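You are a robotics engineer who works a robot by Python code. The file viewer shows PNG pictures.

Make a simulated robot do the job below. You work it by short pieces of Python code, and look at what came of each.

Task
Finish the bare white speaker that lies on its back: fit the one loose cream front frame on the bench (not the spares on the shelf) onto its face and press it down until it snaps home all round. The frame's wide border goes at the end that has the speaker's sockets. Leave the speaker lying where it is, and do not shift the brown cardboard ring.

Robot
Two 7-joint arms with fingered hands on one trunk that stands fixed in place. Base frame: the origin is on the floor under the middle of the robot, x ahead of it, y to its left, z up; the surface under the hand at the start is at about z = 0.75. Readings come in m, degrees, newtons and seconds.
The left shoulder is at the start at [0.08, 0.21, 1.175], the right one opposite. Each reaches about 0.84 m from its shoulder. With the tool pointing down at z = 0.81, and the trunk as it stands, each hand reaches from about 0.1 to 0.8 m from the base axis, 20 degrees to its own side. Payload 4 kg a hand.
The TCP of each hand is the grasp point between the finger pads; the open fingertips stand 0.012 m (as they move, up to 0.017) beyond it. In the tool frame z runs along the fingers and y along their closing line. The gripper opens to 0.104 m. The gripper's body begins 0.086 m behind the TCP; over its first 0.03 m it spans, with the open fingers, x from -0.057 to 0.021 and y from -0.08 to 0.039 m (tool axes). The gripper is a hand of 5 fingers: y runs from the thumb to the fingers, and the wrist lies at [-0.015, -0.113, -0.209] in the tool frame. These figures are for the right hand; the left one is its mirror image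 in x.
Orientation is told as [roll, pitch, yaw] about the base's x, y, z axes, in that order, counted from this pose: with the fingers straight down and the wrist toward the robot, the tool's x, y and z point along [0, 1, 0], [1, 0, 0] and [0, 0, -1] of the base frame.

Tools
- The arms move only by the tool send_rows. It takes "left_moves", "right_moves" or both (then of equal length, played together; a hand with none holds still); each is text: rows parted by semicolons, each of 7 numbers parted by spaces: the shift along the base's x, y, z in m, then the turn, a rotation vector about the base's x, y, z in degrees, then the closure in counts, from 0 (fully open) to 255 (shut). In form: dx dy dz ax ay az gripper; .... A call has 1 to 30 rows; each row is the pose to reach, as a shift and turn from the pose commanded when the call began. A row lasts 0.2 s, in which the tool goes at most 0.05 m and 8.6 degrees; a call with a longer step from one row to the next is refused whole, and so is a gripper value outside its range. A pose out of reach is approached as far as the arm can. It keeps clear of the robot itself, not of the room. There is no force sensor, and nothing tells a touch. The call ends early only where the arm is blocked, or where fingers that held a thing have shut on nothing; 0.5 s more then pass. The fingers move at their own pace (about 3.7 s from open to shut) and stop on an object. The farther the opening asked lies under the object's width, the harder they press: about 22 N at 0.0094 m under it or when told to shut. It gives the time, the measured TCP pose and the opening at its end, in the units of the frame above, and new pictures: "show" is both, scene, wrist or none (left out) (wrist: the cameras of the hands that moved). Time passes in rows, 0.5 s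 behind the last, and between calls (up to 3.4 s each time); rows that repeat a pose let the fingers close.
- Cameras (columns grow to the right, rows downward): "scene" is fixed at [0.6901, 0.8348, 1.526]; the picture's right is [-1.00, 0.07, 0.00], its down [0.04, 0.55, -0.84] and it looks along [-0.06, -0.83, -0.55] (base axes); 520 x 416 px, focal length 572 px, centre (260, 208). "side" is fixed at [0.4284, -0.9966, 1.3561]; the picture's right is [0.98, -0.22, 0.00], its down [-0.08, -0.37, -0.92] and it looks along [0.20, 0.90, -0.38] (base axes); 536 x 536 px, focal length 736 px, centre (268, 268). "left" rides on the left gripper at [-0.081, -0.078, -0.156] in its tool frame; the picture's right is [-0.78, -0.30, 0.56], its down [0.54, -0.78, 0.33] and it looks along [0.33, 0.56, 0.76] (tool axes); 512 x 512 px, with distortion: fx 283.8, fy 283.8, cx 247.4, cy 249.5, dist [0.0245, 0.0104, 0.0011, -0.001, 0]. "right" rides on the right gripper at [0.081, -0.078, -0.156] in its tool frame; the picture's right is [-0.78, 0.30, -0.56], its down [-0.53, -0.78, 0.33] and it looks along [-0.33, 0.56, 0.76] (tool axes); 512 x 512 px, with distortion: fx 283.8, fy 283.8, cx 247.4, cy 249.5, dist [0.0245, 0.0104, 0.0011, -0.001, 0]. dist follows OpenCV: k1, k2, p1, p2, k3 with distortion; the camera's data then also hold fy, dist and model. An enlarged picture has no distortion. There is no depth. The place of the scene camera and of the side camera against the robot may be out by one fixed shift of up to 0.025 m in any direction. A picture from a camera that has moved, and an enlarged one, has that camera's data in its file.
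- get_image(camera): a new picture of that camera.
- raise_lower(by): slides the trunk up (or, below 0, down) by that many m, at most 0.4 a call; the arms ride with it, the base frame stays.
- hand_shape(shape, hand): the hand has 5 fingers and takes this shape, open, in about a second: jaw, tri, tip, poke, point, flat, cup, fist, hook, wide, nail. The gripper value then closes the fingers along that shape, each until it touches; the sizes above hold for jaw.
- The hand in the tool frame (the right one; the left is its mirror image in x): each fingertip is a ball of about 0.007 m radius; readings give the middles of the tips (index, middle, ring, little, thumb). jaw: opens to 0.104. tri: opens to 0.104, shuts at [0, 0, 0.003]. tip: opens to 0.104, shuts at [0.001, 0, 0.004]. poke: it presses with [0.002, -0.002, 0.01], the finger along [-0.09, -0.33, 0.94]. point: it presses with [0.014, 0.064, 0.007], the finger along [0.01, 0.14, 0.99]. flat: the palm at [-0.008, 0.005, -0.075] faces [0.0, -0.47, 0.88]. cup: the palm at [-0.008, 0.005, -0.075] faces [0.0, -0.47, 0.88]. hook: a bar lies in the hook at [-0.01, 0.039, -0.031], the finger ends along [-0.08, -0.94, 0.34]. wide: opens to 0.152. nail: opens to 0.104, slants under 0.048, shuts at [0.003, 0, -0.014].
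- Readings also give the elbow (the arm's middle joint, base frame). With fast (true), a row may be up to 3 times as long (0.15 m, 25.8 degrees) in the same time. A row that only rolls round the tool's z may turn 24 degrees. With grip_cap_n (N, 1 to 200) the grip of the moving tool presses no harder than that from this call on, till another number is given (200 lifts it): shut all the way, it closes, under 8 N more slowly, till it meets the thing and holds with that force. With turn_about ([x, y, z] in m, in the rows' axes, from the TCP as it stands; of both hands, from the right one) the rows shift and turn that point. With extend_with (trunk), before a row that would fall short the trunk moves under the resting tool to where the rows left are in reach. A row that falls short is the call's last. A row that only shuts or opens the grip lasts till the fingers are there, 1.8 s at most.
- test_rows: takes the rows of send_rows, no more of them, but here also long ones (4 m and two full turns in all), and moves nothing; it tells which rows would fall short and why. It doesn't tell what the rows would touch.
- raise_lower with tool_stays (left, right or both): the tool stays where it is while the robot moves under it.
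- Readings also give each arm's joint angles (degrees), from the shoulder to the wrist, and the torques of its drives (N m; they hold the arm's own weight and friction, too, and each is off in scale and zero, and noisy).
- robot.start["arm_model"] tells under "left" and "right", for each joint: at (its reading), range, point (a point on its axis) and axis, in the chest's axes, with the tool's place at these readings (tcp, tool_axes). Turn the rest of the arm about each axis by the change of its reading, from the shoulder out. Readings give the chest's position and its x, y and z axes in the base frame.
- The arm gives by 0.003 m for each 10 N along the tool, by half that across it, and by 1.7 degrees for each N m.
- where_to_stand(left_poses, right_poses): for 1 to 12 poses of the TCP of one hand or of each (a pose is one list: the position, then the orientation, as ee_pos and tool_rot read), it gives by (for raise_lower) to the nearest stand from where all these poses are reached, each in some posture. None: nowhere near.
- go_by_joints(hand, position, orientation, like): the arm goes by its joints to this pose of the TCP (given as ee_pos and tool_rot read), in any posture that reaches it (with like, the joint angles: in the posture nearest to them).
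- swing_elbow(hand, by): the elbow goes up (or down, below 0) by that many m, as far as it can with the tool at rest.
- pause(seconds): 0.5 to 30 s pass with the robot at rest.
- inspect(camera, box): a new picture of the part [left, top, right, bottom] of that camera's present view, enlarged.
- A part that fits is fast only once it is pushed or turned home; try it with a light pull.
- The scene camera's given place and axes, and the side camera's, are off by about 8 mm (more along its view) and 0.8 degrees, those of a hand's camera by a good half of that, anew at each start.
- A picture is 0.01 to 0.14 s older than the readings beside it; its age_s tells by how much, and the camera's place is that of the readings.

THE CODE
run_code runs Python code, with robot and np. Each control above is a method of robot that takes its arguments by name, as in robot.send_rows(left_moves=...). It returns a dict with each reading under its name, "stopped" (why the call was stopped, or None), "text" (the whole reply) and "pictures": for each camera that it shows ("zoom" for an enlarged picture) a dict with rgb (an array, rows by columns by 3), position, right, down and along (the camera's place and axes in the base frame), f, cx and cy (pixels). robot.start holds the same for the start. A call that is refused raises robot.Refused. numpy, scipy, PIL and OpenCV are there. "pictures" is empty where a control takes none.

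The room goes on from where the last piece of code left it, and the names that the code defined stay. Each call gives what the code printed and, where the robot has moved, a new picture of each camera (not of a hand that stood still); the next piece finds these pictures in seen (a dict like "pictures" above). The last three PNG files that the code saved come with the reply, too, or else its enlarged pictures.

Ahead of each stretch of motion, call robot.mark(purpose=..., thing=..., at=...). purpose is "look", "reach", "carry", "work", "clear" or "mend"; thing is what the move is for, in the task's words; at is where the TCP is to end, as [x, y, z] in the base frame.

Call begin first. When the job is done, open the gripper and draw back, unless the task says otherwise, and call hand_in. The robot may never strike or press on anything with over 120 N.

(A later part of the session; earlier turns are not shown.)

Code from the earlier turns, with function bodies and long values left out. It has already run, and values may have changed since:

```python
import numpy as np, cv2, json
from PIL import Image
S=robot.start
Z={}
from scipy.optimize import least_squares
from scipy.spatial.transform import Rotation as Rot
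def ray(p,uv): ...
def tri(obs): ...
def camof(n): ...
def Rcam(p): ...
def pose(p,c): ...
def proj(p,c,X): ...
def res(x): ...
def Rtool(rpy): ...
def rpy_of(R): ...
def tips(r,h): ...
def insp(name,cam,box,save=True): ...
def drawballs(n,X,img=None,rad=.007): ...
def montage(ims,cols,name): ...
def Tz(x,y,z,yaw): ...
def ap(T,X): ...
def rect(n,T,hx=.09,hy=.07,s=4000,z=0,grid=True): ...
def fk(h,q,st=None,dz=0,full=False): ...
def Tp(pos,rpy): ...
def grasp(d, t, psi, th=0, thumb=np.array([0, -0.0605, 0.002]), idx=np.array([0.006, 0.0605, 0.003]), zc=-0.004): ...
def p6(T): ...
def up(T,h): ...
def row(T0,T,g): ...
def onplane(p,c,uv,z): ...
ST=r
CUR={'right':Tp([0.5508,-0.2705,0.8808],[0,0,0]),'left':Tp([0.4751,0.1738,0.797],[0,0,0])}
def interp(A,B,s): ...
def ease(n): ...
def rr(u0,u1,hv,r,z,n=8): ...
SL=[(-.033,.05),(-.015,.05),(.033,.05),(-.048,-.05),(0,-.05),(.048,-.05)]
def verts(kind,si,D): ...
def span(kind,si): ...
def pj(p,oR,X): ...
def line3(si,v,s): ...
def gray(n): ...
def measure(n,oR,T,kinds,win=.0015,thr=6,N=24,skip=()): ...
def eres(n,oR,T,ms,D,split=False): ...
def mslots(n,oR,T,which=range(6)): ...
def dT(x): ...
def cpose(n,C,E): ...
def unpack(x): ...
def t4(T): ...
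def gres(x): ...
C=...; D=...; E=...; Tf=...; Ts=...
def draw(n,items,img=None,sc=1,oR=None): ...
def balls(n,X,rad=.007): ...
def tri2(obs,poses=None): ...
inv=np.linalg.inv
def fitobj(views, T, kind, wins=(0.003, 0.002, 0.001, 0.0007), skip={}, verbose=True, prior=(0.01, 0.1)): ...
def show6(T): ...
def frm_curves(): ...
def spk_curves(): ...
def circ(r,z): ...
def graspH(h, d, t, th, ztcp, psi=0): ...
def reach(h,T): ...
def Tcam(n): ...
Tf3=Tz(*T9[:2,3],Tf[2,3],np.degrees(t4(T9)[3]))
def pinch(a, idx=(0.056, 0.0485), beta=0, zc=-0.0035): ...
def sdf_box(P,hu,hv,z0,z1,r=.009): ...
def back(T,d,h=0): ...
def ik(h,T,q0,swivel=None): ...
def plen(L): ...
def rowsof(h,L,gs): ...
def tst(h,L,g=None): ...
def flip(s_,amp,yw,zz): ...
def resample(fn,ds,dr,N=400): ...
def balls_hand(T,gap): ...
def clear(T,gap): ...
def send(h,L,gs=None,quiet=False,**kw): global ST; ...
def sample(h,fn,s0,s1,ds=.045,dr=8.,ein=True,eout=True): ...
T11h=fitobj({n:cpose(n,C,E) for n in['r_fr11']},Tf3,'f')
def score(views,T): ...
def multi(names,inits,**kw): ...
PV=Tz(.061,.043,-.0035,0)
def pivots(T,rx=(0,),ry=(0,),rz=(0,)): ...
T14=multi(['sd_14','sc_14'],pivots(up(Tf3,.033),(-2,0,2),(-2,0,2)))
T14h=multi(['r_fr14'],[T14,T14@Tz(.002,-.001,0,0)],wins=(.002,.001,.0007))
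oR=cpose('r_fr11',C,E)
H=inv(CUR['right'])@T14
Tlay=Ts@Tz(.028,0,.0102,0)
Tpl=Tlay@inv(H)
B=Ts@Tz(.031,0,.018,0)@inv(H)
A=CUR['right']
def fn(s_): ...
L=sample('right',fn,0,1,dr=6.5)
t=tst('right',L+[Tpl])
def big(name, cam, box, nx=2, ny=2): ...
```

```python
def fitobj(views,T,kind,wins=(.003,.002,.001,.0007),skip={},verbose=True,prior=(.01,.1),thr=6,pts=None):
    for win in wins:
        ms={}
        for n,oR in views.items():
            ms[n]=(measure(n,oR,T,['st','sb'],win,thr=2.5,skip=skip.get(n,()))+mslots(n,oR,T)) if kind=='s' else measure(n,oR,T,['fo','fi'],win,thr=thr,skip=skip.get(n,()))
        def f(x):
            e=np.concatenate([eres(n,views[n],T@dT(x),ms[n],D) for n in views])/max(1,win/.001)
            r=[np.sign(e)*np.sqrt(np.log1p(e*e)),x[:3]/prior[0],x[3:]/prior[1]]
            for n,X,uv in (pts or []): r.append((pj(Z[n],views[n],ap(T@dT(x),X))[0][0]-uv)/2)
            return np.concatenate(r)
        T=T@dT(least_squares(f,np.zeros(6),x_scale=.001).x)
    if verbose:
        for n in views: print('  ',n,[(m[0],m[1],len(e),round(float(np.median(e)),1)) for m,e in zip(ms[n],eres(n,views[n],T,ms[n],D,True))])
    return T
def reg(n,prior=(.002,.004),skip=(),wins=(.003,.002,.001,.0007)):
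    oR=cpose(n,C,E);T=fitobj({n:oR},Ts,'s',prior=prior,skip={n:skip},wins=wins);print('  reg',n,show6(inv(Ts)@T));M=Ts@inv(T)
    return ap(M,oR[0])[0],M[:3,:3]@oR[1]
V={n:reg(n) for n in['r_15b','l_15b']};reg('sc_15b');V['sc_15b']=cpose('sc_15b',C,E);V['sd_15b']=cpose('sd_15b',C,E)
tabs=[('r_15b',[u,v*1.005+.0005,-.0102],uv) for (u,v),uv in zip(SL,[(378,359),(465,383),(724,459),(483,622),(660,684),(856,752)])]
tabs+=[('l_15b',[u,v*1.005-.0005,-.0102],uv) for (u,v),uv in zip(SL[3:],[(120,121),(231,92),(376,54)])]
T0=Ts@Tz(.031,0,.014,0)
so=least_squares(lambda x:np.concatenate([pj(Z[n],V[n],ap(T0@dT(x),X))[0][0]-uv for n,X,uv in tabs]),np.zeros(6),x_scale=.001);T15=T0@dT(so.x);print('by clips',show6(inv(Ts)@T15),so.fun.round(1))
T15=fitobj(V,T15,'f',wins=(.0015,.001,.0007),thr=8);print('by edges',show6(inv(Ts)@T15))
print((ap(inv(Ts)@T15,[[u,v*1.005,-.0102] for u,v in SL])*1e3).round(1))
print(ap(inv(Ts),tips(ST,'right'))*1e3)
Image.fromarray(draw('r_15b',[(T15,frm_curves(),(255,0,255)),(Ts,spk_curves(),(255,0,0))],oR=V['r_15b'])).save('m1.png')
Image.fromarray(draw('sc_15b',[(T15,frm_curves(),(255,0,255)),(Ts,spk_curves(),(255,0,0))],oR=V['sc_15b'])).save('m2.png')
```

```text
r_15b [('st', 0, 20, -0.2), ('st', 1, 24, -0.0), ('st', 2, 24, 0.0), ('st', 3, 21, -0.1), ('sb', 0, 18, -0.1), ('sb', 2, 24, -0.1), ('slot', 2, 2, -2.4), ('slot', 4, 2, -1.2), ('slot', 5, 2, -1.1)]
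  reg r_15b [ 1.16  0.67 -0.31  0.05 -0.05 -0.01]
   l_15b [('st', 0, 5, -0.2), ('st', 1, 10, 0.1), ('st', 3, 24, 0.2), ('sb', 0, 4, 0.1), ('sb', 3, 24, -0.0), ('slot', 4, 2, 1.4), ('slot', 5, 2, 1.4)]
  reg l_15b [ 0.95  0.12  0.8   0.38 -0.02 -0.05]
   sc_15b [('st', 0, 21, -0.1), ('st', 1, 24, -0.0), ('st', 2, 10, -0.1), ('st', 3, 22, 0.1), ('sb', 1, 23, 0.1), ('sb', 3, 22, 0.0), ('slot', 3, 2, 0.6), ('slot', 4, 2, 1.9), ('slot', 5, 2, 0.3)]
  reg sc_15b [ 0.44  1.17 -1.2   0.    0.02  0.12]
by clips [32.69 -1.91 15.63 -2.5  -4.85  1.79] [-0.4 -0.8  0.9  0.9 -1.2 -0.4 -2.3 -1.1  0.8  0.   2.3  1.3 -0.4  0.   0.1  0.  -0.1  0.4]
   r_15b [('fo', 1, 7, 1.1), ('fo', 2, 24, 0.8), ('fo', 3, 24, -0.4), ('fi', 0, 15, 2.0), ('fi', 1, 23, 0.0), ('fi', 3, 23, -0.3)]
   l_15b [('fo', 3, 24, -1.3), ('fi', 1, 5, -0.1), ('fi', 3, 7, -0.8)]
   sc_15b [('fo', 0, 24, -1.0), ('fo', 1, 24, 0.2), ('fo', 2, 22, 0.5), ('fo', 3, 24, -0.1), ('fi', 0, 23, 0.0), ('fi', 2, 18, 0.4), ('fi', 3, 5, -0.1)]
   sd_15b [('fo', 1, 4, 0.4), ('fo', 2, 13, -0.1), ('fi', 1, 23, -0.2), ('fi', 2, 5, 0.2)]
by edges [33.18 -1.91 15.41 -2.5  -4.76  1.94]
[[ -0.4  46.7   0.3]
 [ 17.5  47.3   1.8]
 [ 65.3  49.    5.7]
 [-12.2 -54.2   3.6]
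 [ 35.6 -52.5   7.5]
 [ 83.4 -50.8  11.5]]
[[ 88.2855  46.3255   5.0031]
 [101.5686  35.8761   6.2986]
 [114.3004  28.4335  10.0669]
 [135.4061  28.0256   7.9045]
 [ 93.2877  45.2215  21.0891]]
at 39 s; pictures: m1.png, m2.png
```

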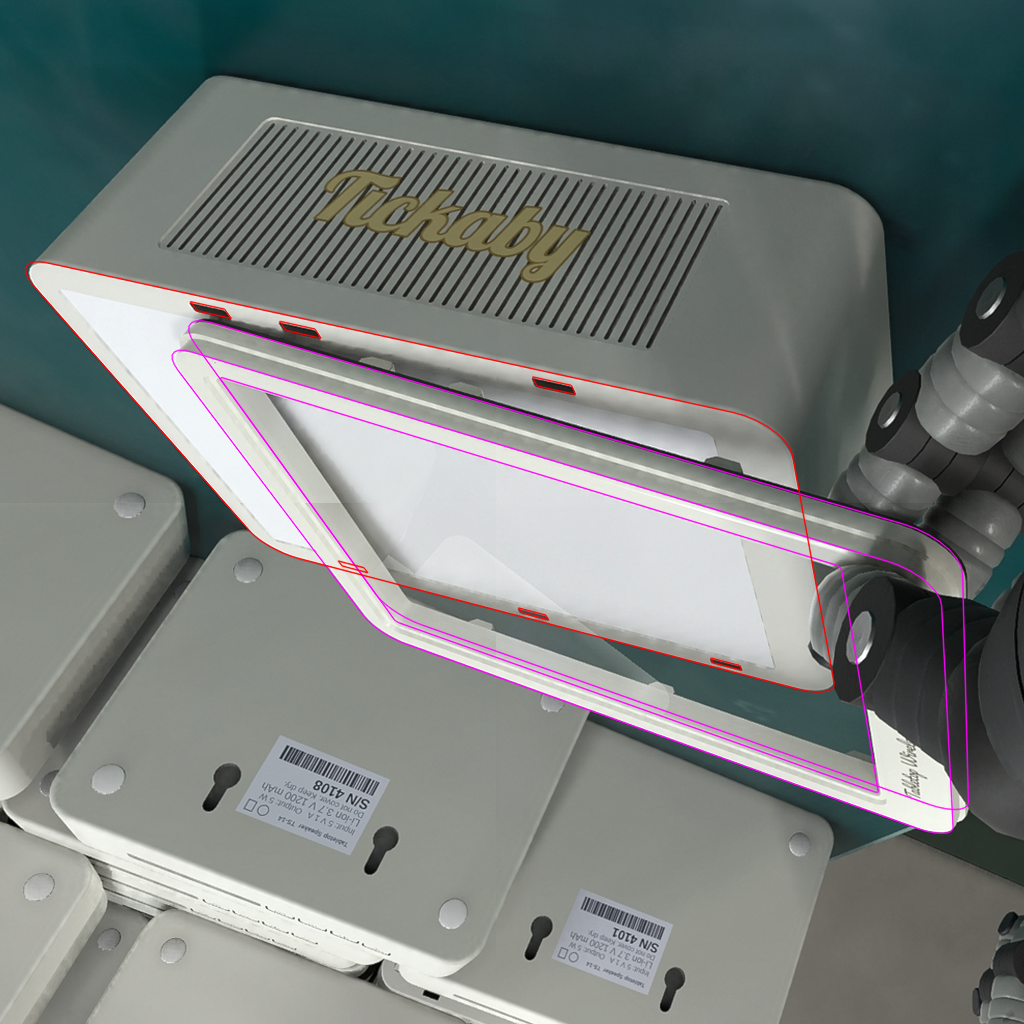

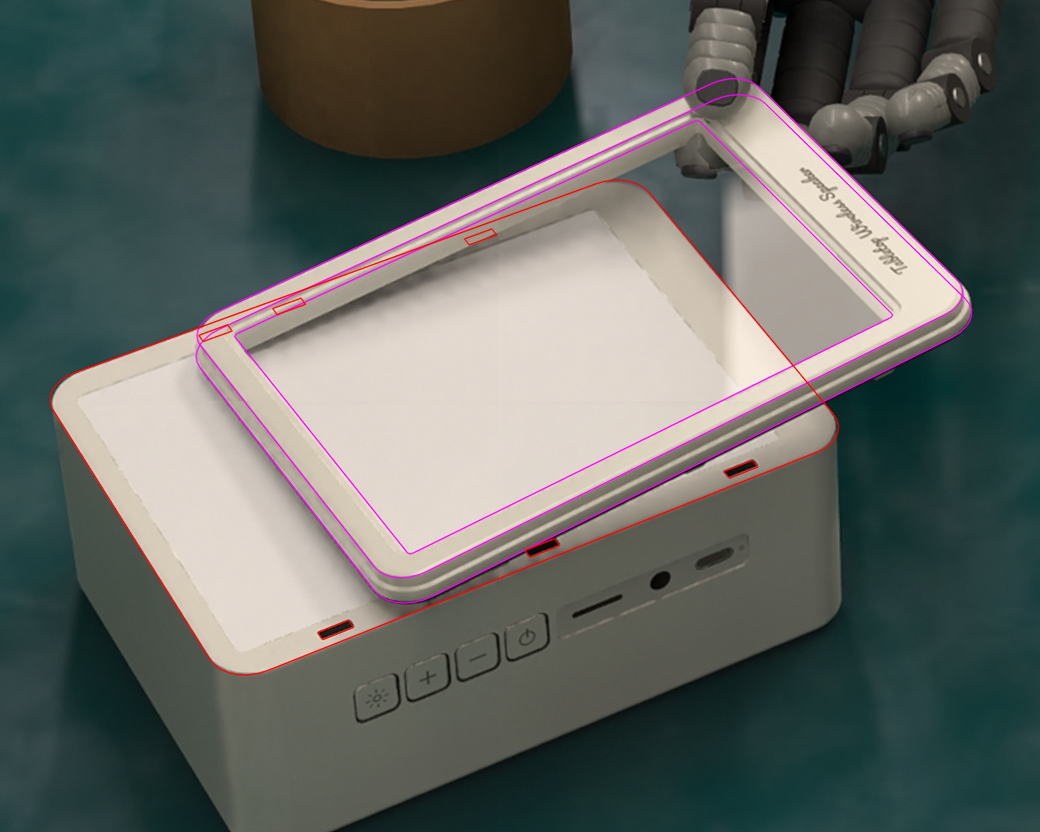

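```python
H=inv(CUR['right'])@T15
Tlay=Ts@Tz(.0285,0,.0102,0);B=Tlay@inv(H);A=CUR['right']
path=[]
for a,b in zip([.2,.55,.85,1,1,1],[0,.05,.25,.55,.85,1]):
    T=interp(A,B,a);T[2,3]=A[2,3]+(B[2,3]-A[2,3])*b;path.append(T)
print((B[:3,3]-A[:3,3])*1e3,clear(B,.004))
def look(tag,T0,rbox=[40,170,275,405],lbox=[200,0,330,130],sdbox=[305,295,380,370],wins=(.002,.0015,.001,.0007),inits=None,out=True):
    V={}
    big('sc_'+tag,'scene',[138,245,263,345]);V['sc_'+tag]=cpose('sc_'+tag,C,E)
    if rbox: big('r_'+tag,'right',rbox);V['r_'+tag]=reg('r_'+tag)
    if lbox: big('l_'+tag,'left',lbox);V['l_'+tag]=reg('l_'+tag)
    if sdbox: big('sd_'+tag,'side',sdbox);V['sd_'+tag]=cpose('sd_'+tag,C,E)
    best=None
    for Ti in (inits or [T0]):
        T=fitobj(V,Ti,'f',wins=wins,thr=5,verbose=False);sc=score(V,T)
        if best is None or sc>best[0]: best=(sc,T)
    T=fitobj(V,best[1],'f',wins=(.0007,),thr=5);print('inliers',best[0],'rel speaker',show6(inv(Ts)@T))
    print((ap(inv(Ts)@T,[[u,v*1.005,-.0102] for u,v in SL])*1e3).round(1))
    if out: montage([cv2.resize(draw(n,[(T,frm_curves(),(255,0,255)),(Ts,spk_curves(),(255,0,0))],oR=V[n]),None,fx=.75,fy=.75,interpolation=cv2.INTER_AREA) for n in V],2,'m1.png')
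    return T,V
t=tst('right',path);print(t)
if t.startswith('every row'):
    send('right',path)
    T16,V=look('16',Tlay,inits=[Tlay]+pivots(up(Tlay,.001),(0,),(-.7,),(-1,0,1)))
```

```text
[ 2.8513  1.5439 -8.3134] [0.0111 0.0008 0.0119 0.2252]
every row is in reach
time_s: 40.2
right_ee_pos: [0.6938, -0.0491, 0.813]
right_tool_rot: [77.6, 84.4, -26.5]
right_finger_gap: 0.0067
right_shape: wide
right_fingertips: [[0.0052, 0.0109, 0.003], [-0.0117, 0.0096, 0.0029], [-0.0263, 0.0059, 0.0007], [-0.0431, 0.0085, -0.012], [-0.0003, -0.0069, 0.0011]]
right_joint angles: [25.7, 80.5, -82.1, 44.7, -56.2, 60.7, -73.3]
right_joint torques: [-0.2, 12.53, 5.07, 0.72, 0.56, -0.44, -0.02]
right_elbow: [0.3379, -0.3592, 0.9339]
right joints allow a turn about the tool's z of: [30.0, -70.0]
meas-cmd mm [ 0.3 -1.4  0.1]
   r_16 [('st', 0, 19, 0.4), ('st', 1, 24, -0.1), ('st', 2, 24, -0.5), ('st', 3, 21, -0.6), ('sb', 0, 6, 0.1), ('sb', 2, 24, 0.0), ('slot', 0, 2, 3.7), ('slot', 1, 2, 1.5)]
  reg r_16 [-2.49 -2.82 -3.12  0.52  1.28 -1.24]
   l_16 [('st', 1, 10, -0.2), ('st', 3, 24, -0.4), ('sb', 0, 4, -0.1), ('sb', 3, 24, 0.1), ('slot', 3, 2, 2.3)]
  reg l_16 [-0.74  0.16 -1.    0.08  0.22  0.27]
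   sc_16 [('fo', 0, 24, -0.6), ('fo', 1, 24, 0.9), ('fo', 2, 23, 0.3), ('fo', 3, 24, 0.2), ('fi', 0, 23, -0.2), ('fi', 1, 8, -1.6), ('fi', 2, 24, 0.2), ('fi', 3, 4, 0.0)]
   r_16 [('fo', 1, 6, -2.5), ('fo', 2, 8, 3.6), ('fo', 3, 23, 0.1), ('fi', 1, 14, 2.0)]
   l_16 [('fo', 1, 5, 1.6), ('fo', 3, 24, -2.0), ('fi', 3, 5, -1.5)]
   sd_16 [('fo', 2, 18, 0.7), ('fo', 3, 5, -1.2), ('fi', 1, 23, -0.0), ('fi', 3, 6, -0.4)]
inliers 192 rel speaker [27.54  0.94 10.73  0.33  1.27 -0.09]
[[ -5.6  51.3   1.6]
 [ 12.4  51.3   1.2]
 [ 60.4  51.2   0.1]
 [-20.8 -49.2   1.3]
 [ 27.2 -49.3   0.2]
 [ 75.2 -49.3  -0.8]]
at 40 s; pictures: scene, right, side, m1.png
```

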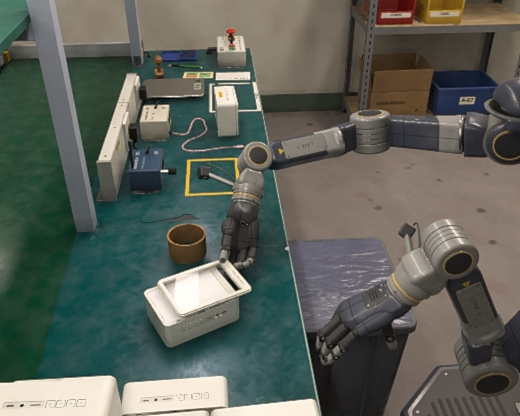

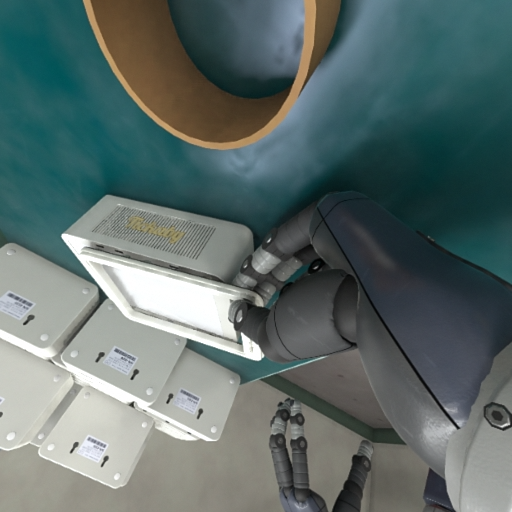

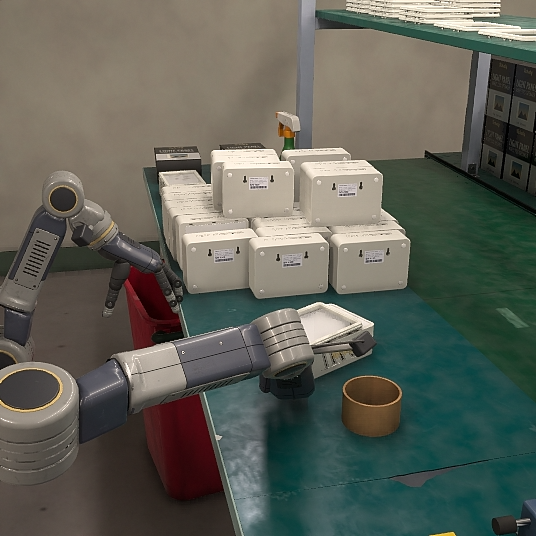

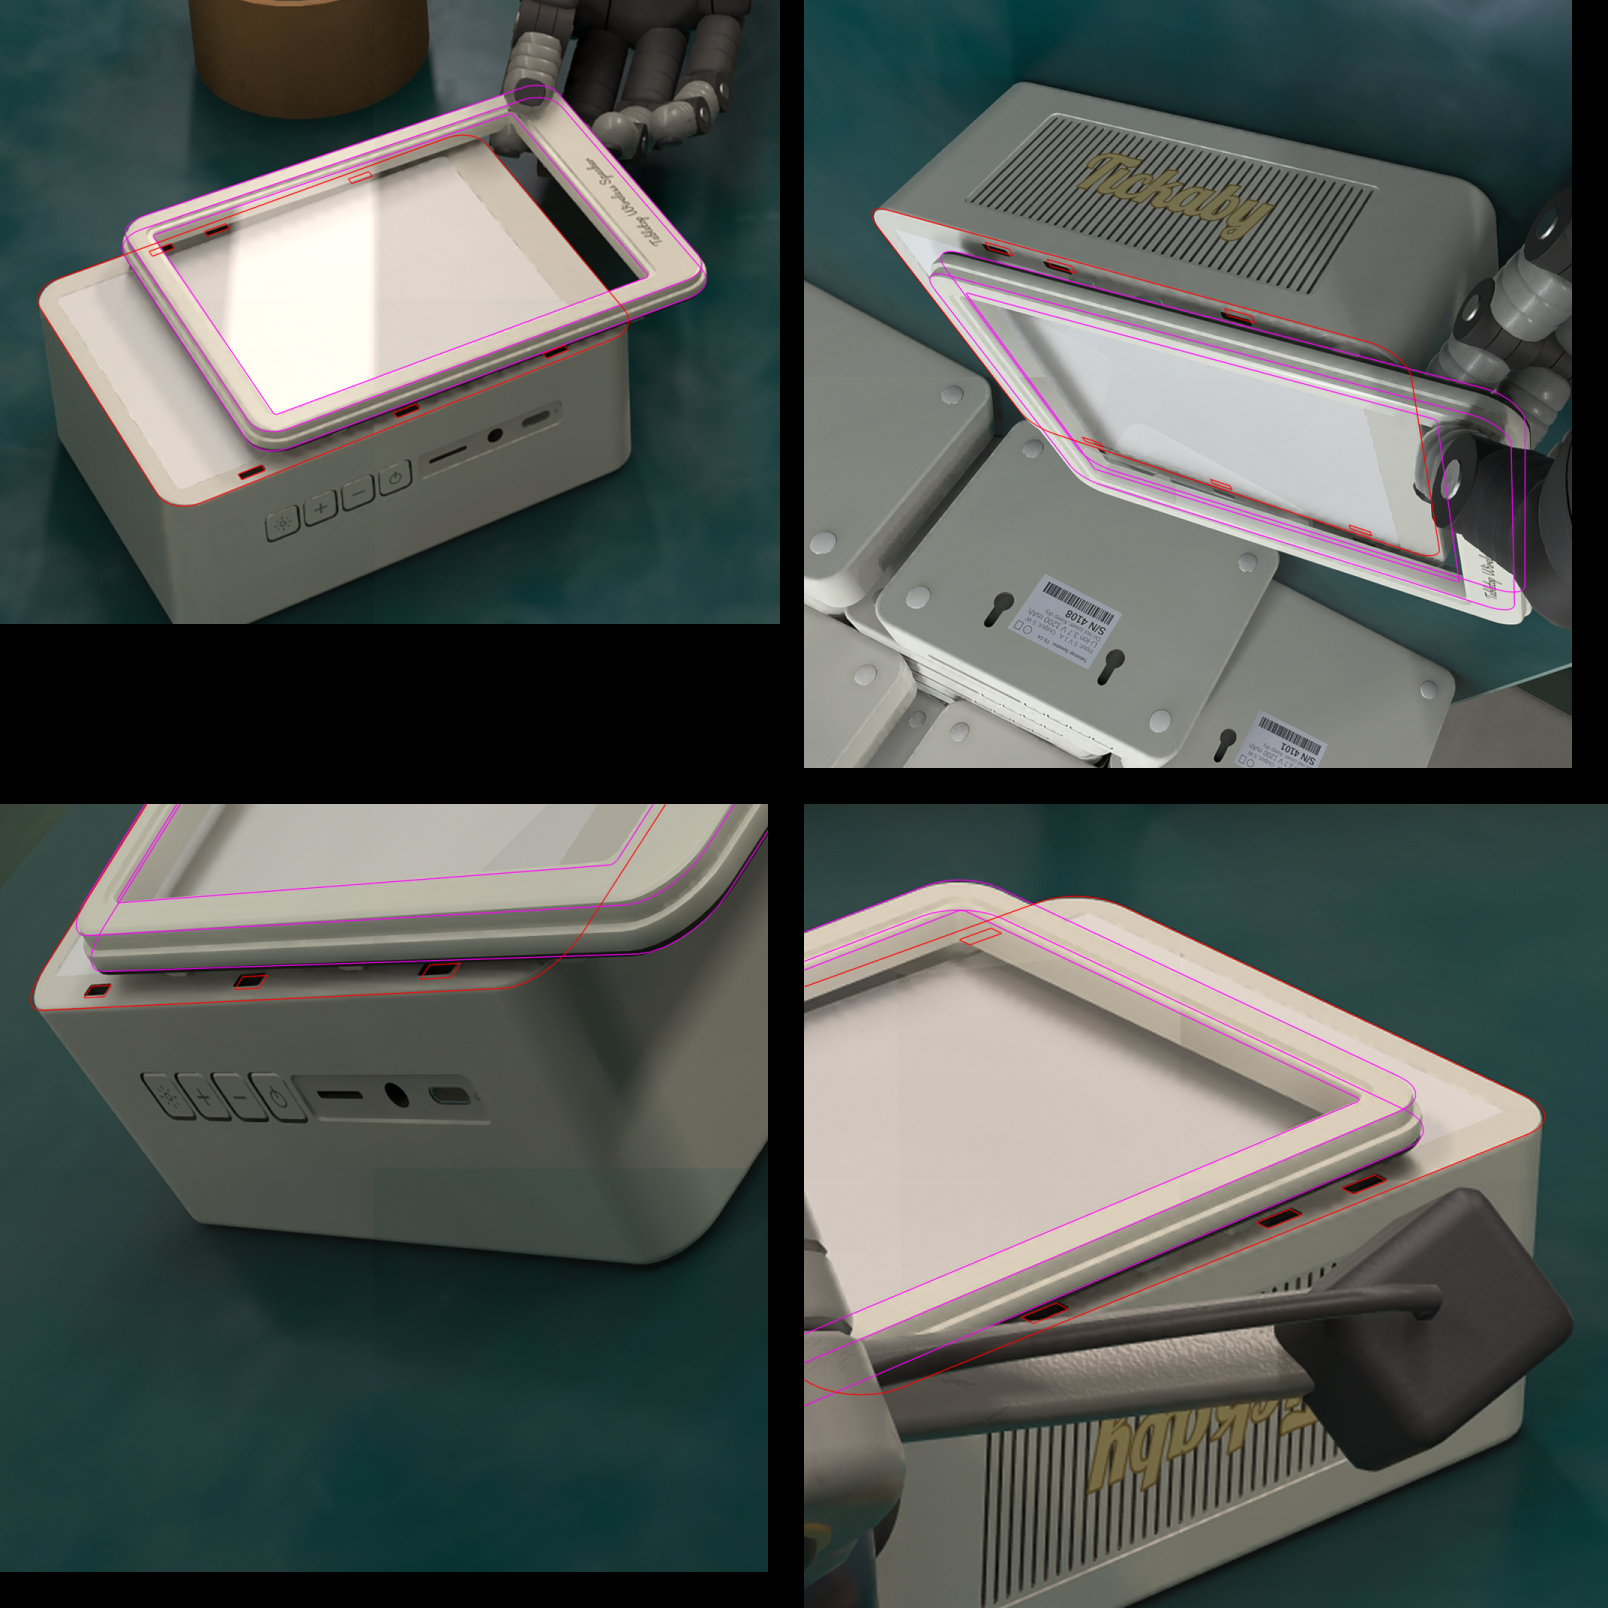

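```python
V['r_16']=reg('r_16',skip=[('st',0),('st',3),('st',2)],prior=(.001,.002),wins=(.002,.001,.0007))
V['l_16']=reg('l_16',skip=[('st',0),('st',2)],prior=(.0005,.001),wins=(.002,.001,.0007))
for names in (['sc_16','sd_16'],['sc_16','sd_16','l_16'],['r_16'],list(V)):
    T=fitobj({n:V[n] for n in names},T16,'f',wins=(.0015,.001,.0007,.0005),thr=5,verbose=len(names)==4);print(names,show6(inv(Ts)@T))
T16=T;print((ap(inv(Ts)@T,[[u,v*1.005,-.0102] for u,v in SL])*1e3).round(1));print(ap(inv(Ts),tips(ST,'right'))*1e3)
insp('r_16z','right',[85,225,175,315],0);insp('r_16y','right',[170,235,260,325],0)
montage([Z['r_16z']['rgb'],Z['r_16y']['rgb']],2,'m2.png')
Image.fromarray(draw('r_16',[(T16,frm_curves(),(255,0,255)),(Ts,spk_curves(),(255,0,0))],oR=V['r_16'])).save('m1.png')
```

```text
r_16 [('st', 1, 24, 0.0), ('sb', 0, 12, -0.1), ('sb', 2, 24, -0.1), ('slot', 0, 2, 0.0), ('slot', 1, 2, -1.0), ('slot', 2, 2, -1.1)]
  reg r_16 [ 0.55  0.09 -0.25  0.04  0.14 -0.09]
   l_16 [('st', 1, 10, -0.6), ('st', 3, 24, 0.7), ('sb', 0, 4, -0.0), ('sb', 3, 24, 0.1), ('slot', 3, 2, 1.3)]
  reg l_16 [ 0.08 -0.29 -0.46  0.06 -0.01  0.08]
['sc_16', 'sd_16'] [27.58  0.9  10.66  0.39  1.35 -0.05]
['sc_16', 'sd_16', 'l_16'] [27.55  0.96 10.71  0.33  1.3   0.01]
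['r_16'] [28.63  2.99 11.86  0.69  1.24  0.27]
   sc_16 [('fo', 0, 24, -0.9), ('fo', 1, 24, 0.5), ('fo', 2, 23, 0.2), ('fo', 3, 24, 0.2), ('fi', 0, 23, -0.5), ('fi', 1, 7, -1.6), ('fi', 2, 24, 0.1), ('fi', 3, 5, 0.1)]
   r_16 [('fo', 1, 8, -0.0), ('fo', 2, 24, 0.9), ('fo', 3, 24, 0.0), ('fi', 0, 13, 2.0), ('fi', 1, 12, -0.8), ('fi', 2, 7, 0.6), ('fi', 3, 24, 0.2)]
   l_16 [('fo', 1, 5, 2.6), ('fo', 3, 24, -0.5), ('fi', 3, 5, -0.4)]
   sd_16 [('fo', 2, 17, -0.2), ('fo', 3, 5, -2.7), ('fi', 1, 23, 0.4), ('fi', 3, 6, -1.8)]
['sc_16', 'r_16', 'l_16', 'sd_16'] [27.62  0.87 10.77  0.31  1.32  0.01]
[[ -5.6  51.2   1.6]
 [ 12.4  51.2   1.2]
 [ 60.4  51.2   0.1]
 [-20.6 -49.3   1.4]
 [ 27.4 -49.3   0.3]
 [ 75.4 -49.3  -0.8]]
[[ 84.2854  48.1064  -3.0163]
 [ 97.2157  37.151   -3.3311]
 [109.9137  29.0895  -0.9942]
 [130.7428  28.0626  -4.9168]
 [ 90.7304  44.6041  14.2143]]
at 40 s; pictures: m2.png, m1.png
```

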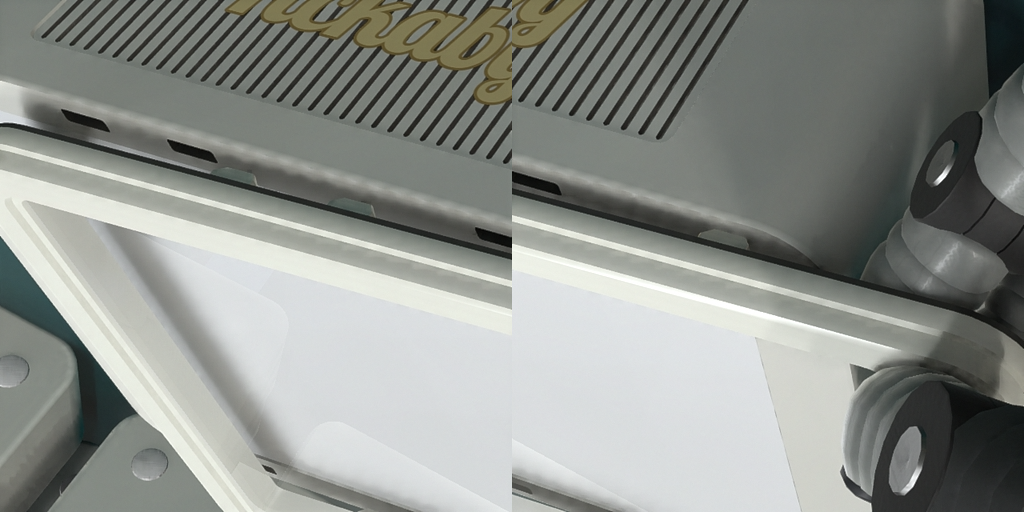

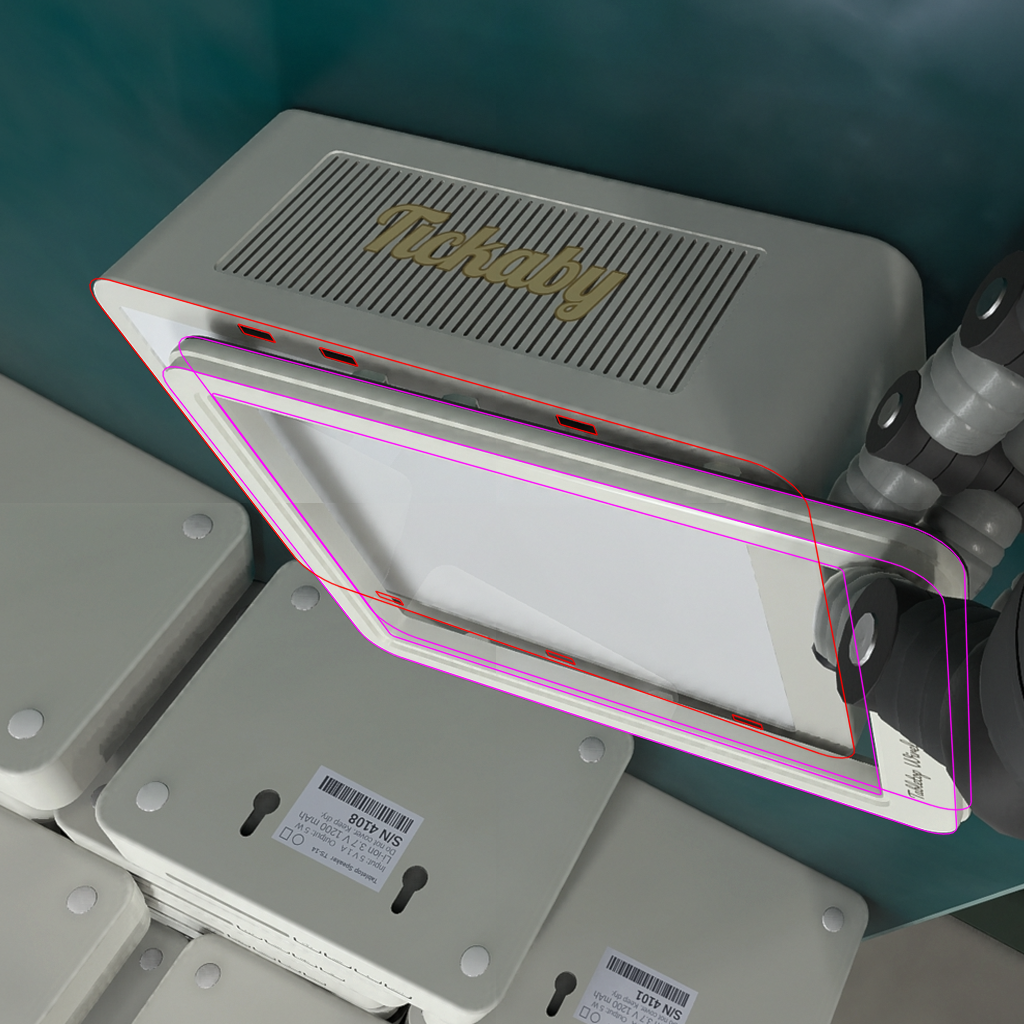

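```python
A=CUR['right'];dirn=-A[:3,2].copy();dirn[2]=0;dirn/=np.linalg.norm(dirn)
def wd(d,h):
    T=A.copy();T[:3,3]+=dirn*d;T[2,3]+=h;return T
path=[A,wd(.002,0),wd(.008,0),wd(.018,0),wd(.032,.001),wd(.047,.008),wd(.06,.022),wd(.069,.038),wd(.074,.05),wd(.075,.055)]
t=tst('right',path);print(t)
if t.startswith('every row'):
    robot.mark(purpose='clear',thing='cream front frame',at=[float(v) for v in path[-1][:3,3]])
    send('right',path,[222]*len(path))
Image.fromarray(big('sc_17','scene',[138,245,263,345])['rgb']).save('m1.png')
```

```text
every row is in reach
time_s: 44.0
right_ee_pos: [0.6748, -0.1195, 0.8679]
right_tool_rot: [77.9, 84.4, -26.3]
right_finger_gap: 0.019
right_shape: wide
right_fingertips: [[0.0057, 0.0164, 0.0036], [-0.0108, 0.0161, 0.0025], [-0.0264, 0.0161, 0.0001], [-0.043, 0.0197, -0.0124], [0.0002, -0.0178, 0.0032]]
right_joint angles: [35.9, 85.2, -79.5, 50.0, -54.5, 68.8, -72.5]
right_joint torques: [0.33, 12.17, 5.78, 0.54, 0.55, -0.49, 0.06]
right_elbow: [0.3131, -0.3994, 0.957]
right joints allow a turn about the tool's z of: [30.0, -90.0]
meas-cmd mm [-0.5  0.9  0. ]
at 44 s; pictures: scene, right, side, m1.png
```

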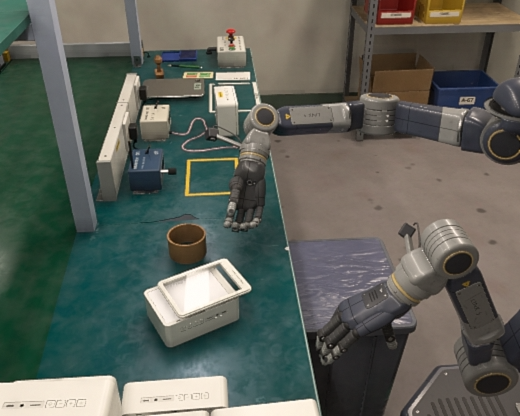

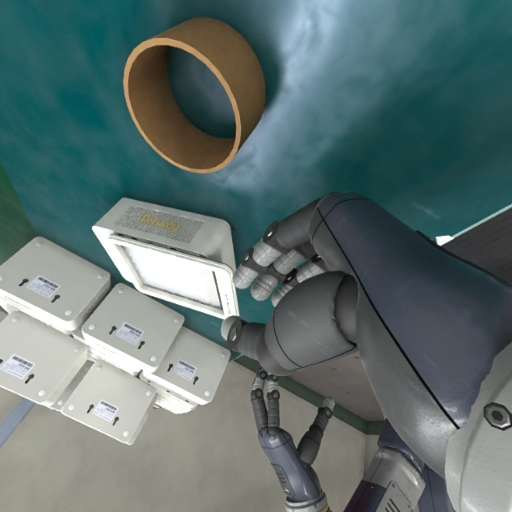

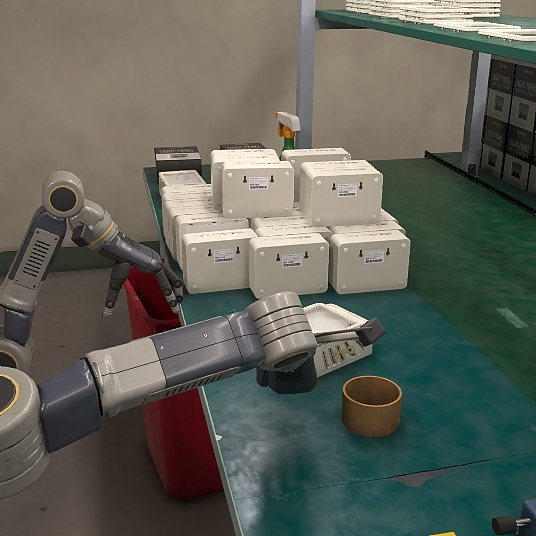

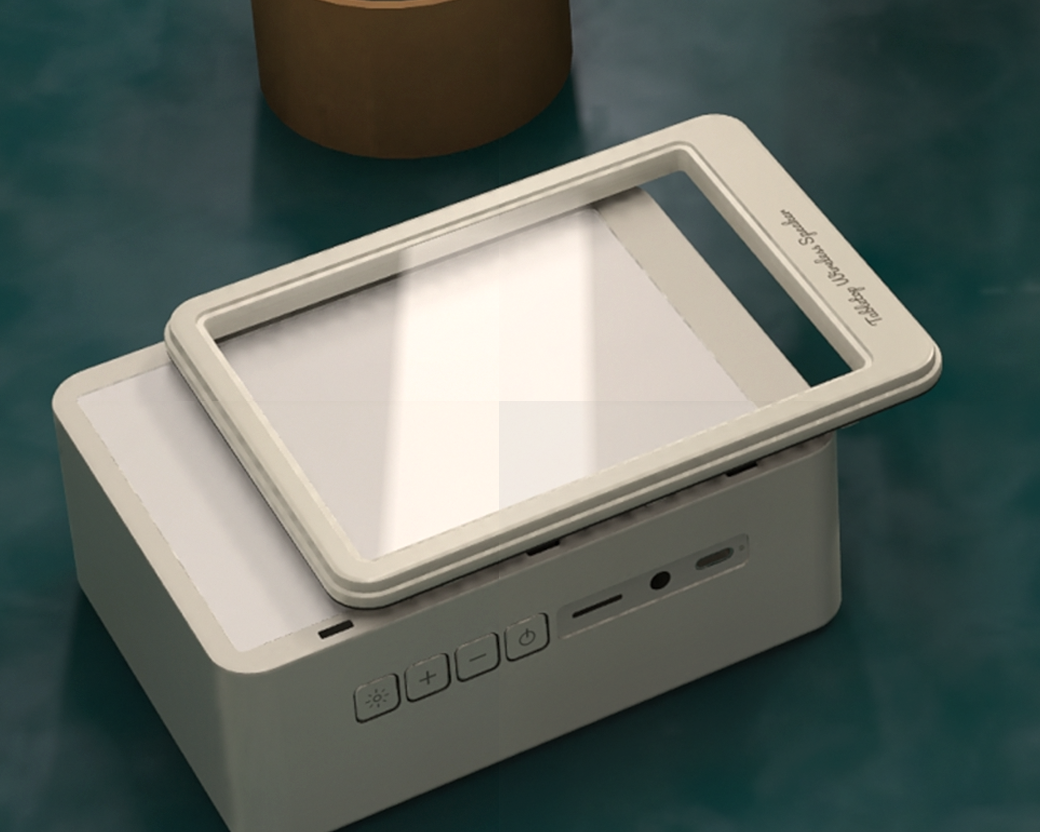

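```python
def look(tag,T0,boxes,regs={},wins=(.002,.0015,.001,.0007,.0005),inits=None,out=True,fixed={}):
    V={}
    for c,box in boxes.items():
        n=c+'_'+tag;big(n,camof(n),box)
        V[n]=fixed[c] if c in fixed else (reg(n,skip=regs[c],prior=(.001,.002),wins=(.002,.001,.0007)) if c in regs else cpose(n,C,E))
    best=None
    for Ti in (inits or [T0]):
        T=fitobj(V,Ti,'f',wins=wins,thr=5,verbose=False);sc=score(V,T)
        if best is None or sc>best[0]: best=(sc,T)
    T=fitobj(V,best[1],'f',wins=(.0005,),thr=5);print('inliers',best[0],'rel speaker',show6(inv(Ts)@T))
    print((ap(inv(Ts)@T,[[u,v*1.005,-.0102] for u,v in SL])*1e3).round(1))
    if out: montage([cv2.resize(draw(n,[(T,frm_curves(),(255,0,255)),(Ts,spk_curves(),(255,0,0))],oR=V[n]),None,fx=.75,fy=.75,interpolation=cv2.INTER_AREA) for n in V],2,'m1.png')
    return T,V
BX=dict(sc=[138,245,263,345],r=[85,180,245,340],l=[200,0,330,130],sd=[305,295,380,370])
RG=dict(r=[('st',0),('st',3),('st',2)],l=[('st',0),('st',2)])
T17,V17=look('17',None,BX,RG,inits=[Ts@Tz(u,v,.0102,0) for u in(.026,.028) for v in(0,.001)])
def pushpose(uedge,v=0,yaw=0,t=55,zc=.006,idx=np.array([-.006,.040,.0045]),thb=np.array([0,-.041,.0035])):
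    # both tips touch the plane u=uedge (speaker axes) at height zc
    n=idx-thb;n/=np.linalg.norm(n);Q=Rot.align_vectors([[0,1,0]],[n])[0].as_matrix()
    R=Rot.from_euler('y',t,degrees=True).as_matrix()@np.diag([-1.,1,-1])@Q
    G=np.eye(4);G[:3,:3]=R;G[:3,3]=np.array([.007,0,zc])-R@(idx+thb)/2
    return Ts@Tz(uedge,v,0,yaw)@G
Ppre=pushpose(.0736+.027+.008);Pend=pushpose(.0736)
print(np.array(p6(Ppre)),reach('left',Ppre),ap(Ppre,[-.081,-.078,-.156]))
print(tst('left',[interp(CUR['left'],Ppre,s_) for s_ in np.linspace(0,1,6)[1:]]+[Pend]))
```

```text
r_17 [('st', 1, 24, -0.0), ('sb', 0, 22, 0.0), ('sb', 2, 24, -0.0)]
  reg r_17 [-0.6  -0.3  -1.81  0.05  0.04 -0.01]
   l_17 [('st', 1, 10, -0.1), ('st', 3, 24, 0.2), ('sb', 0, 4, 0.1), ('sb', 3, 24, -0.0)]
  reg l_17 [-0.58 -0.03 -0.96  0.16  0.02  0.15]
   sc_17 [('fo', 0, 24, -0.7), ('fo', 1, 23, -0.4), ('fo', 2, 24, 0.4), ('fo', 3, 24, 0.1), ('fi', 0, 23, -0.0), ('fi', 1, 7, -1.7), ('fi', 2, 24, 0.3), ('fi', 3, 4, -0.6)]
   r_17 [('fo', 0, 19, 0.6), ('fo', 1, 5, 1.2), ('fo', 2, 24, 1.6), ('fo', 3, 22, -0.2), ('fi', 0, 24, 0.7), ('fi', 1, 22, -0.0), ('fi', 2, 5, 0.8), ('fi', 3, 24, 0.1)]
   l_17 [('fo', 3, 24, -2.9), ('fi', 1, 6, -0.6), ('fi', 3, 4, -2.0)]
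   sd_17 [('fo', 2, 7, 1.2), ('fo', 3, 5, -2.0), ('fi', 1, 23, -0.0), ('fi', 2, 4, 0.3), ('fi', 3, 6, -1.0)]
inliers 289 rel speaker [27.25  0.35 10.27 -0.07  0.19 -0.06]
[[ -5.7  50.6   0.1]
 [ 12.3  50.6   0.1]
 [ 60.3  50.6  -0.1]
 [-20.8 -49.9   0.3]
 [ 27.2 -49.9   0.1]
 [ 75.2 -50.   -0. ]]
[  0.6497  -0.0197   0.8164  54.9373  -3.8744 -61.6692] 0.4223 [[ 0.4587 -0.0325  0.8344]]
every row is in reach
at 44 s; pictures: scene, side, m1.png
```

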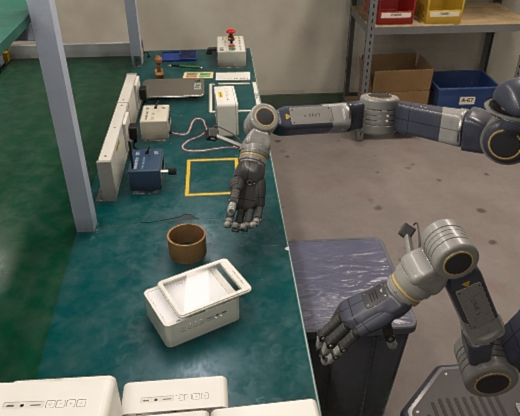

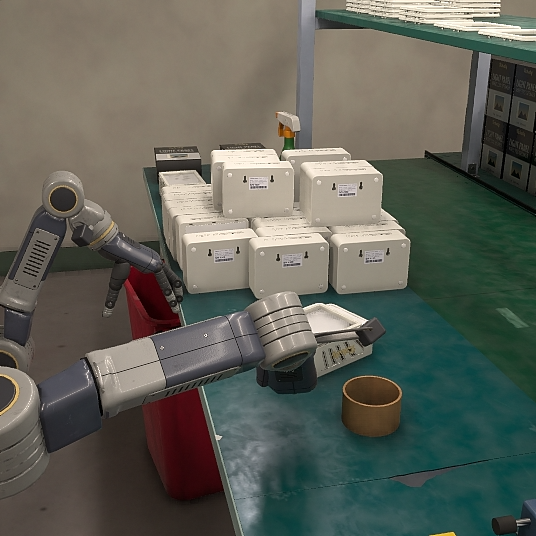

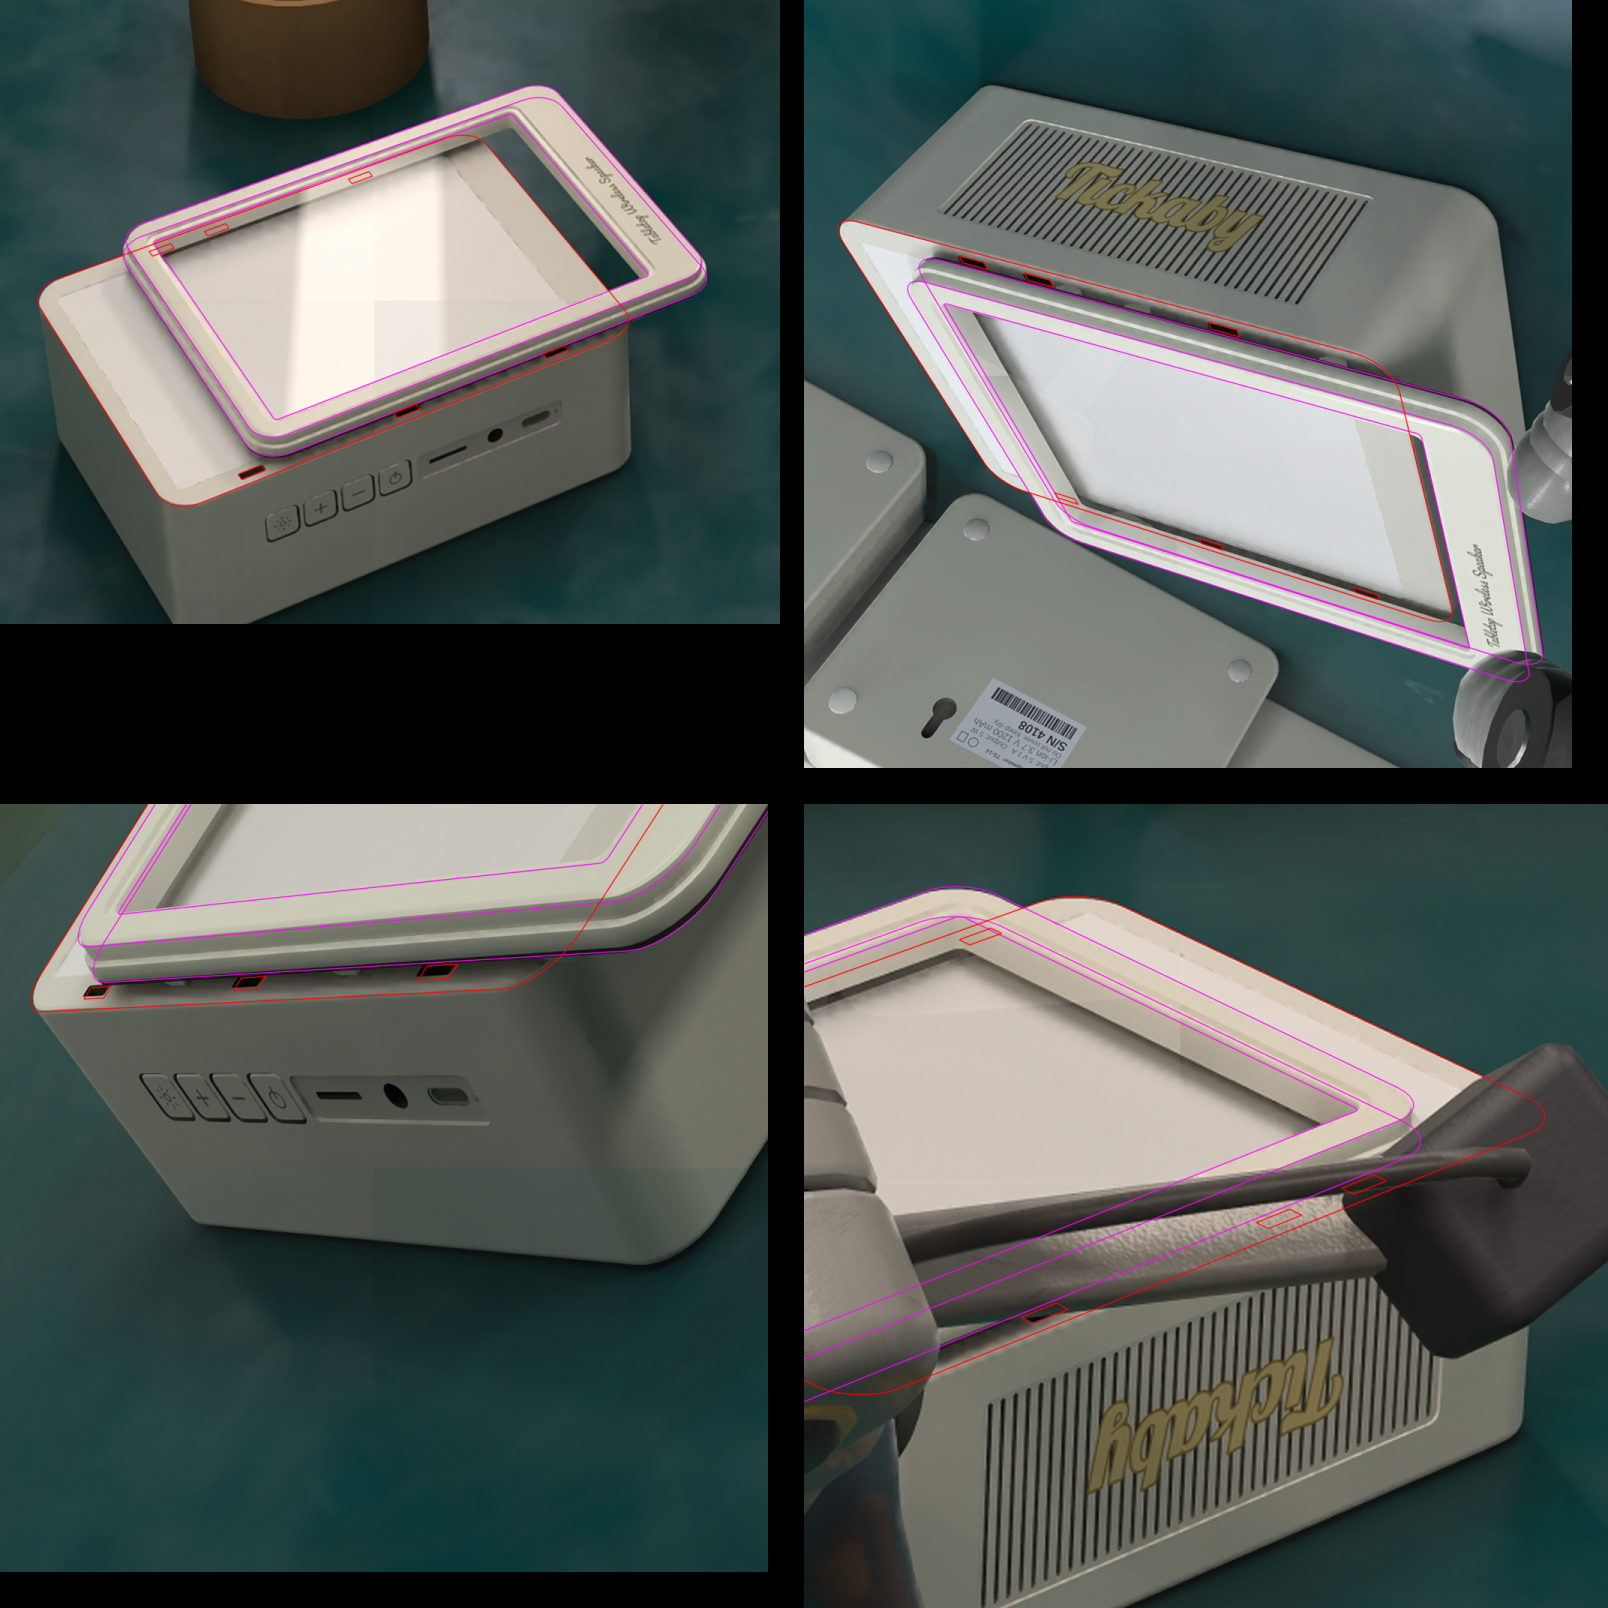

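```python
A=CUR['left'];ctrl=ap(Ts,[.19,0,.03])[0]
def fn(s_):
    T=interp(A,Ppre,min(1,s_*1.1));T[:3,3]=(1-s_)**2*A[:3,3]+2*s_*(1-s_)*ctrl+s_**2*Ppre[:3,3];return T
L=sample('left',fn,0,1,ds=.035,dr=7.5)
RB,RBr=balls_hand(CUR['right'],.019)
for T in L:
    X,r_=balls_hand(T@np.diag([-1,1,1,1]),.075)
    print(T[:3,3].round(3),round((sdf_box(ap(inv(T17),X),.074,.054,-.07,0)-r_).min(),3),round((X[:,2]-r_).min(),3),round((np.linalg.norm(X[:,None]-RB[None],axis=2)-r_[:,None]-RBr).min(),3))
t=tst('left',L);print(t)
if t.startswith('every row'):
    robot.mark(purpose='reach',thing='wide end of the cream front frame',at=[float(v) for v in Ppre[:3,3]])
    send('left',L,np.minimum(np.arange(1,len(L)+1)*12,96));print(ap(inv(Ts),tips(ST,'left'))*1e3)
    insp('sc_18t','scene',[210,240,290,304],0);insp('l_18t','left',[190,170,420,400],0);insp('r_18t','right',[195,240,295,340],0)
    montage([draw(n,[balls(n,tips(ST,'left')),(T17,frm_curves(),(255,0,255))]) for n in['sc_18t','l_18t','r_18t']],3,'m1.png')
```

```text
[0.479 0.165 0.799] 0.163 0.786 0.281
[0.489 0.146 0.802] 0.14 0.788 0.258
[0.504 0.117 0.806] 0.107 0.791 0.223
[0.52  0.089 0.811] 0.077 0.794 0.188
[0.536 0.063 0.815] 0.056 0.797 0.155
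[0.551 0.04  0.818] 0.04 0.799 0.124
[0.566 0.021 0.82 ] 0.031 0.801 0.096
[0.58  0.005 0.822] 0.031 0.803 0.072
[ 0.594 -0.007  0.823] 0.03 0.804 0.053
[ 0.607 -0.016  0.823] 0.027 0.805 0.037
[ 0.619 -0.022  0.822] 0.023 0.806 0.025
[ 0.631 -0.024  0.821] 0.018 0.806 0.018
[ 0.641 -0.023  0.819] 0.011 0.805 0.017
[ 0.65  -0.02   0.816] 0.004 0.803 0.021
every row is in reach
time_s: 47.9
left_ee_pos: [0.6472, -0.0201, 0.8165]
left_tool_rot: [54.8, -3.6, -61.6]
left_finger_gap: 0.0646
left_shape: jaw
left_fingertips: [[-0.0059, 0.0393, 0.0044], [0.0108, 0.0391, 0.0045], [0.0272, 0.0398, 0.0001], [0.0418, 0.0415, -0.0127], [0.0, -0.0404, 0.0038]]
left_joint angles: [-15.1, 43.4, -20.3, 84.7, -7.8, -64.0, -41.9]
left_joint torques: [0.65, 11.58, 1.53, 5.18, -0.33, 1.15, 0.14]
left_elbow: [0.2666, 0.1648, 0.7531]
left joints allow a turn about the tool's z of: [120.0, -150.0]
meas-cmd mm [-2.5 -0.4  0.1]
[[118.0711  39.0917   6.0236]
 [108.4038  37.7136  19.573 ]
 [102.5592  37.215   35.5229]
 [104.5853  37.7676  54.9002]
 [117.8428 -40.8282   6.1761]]
at 48 s; pictures: scene, left, side, m1.png
```

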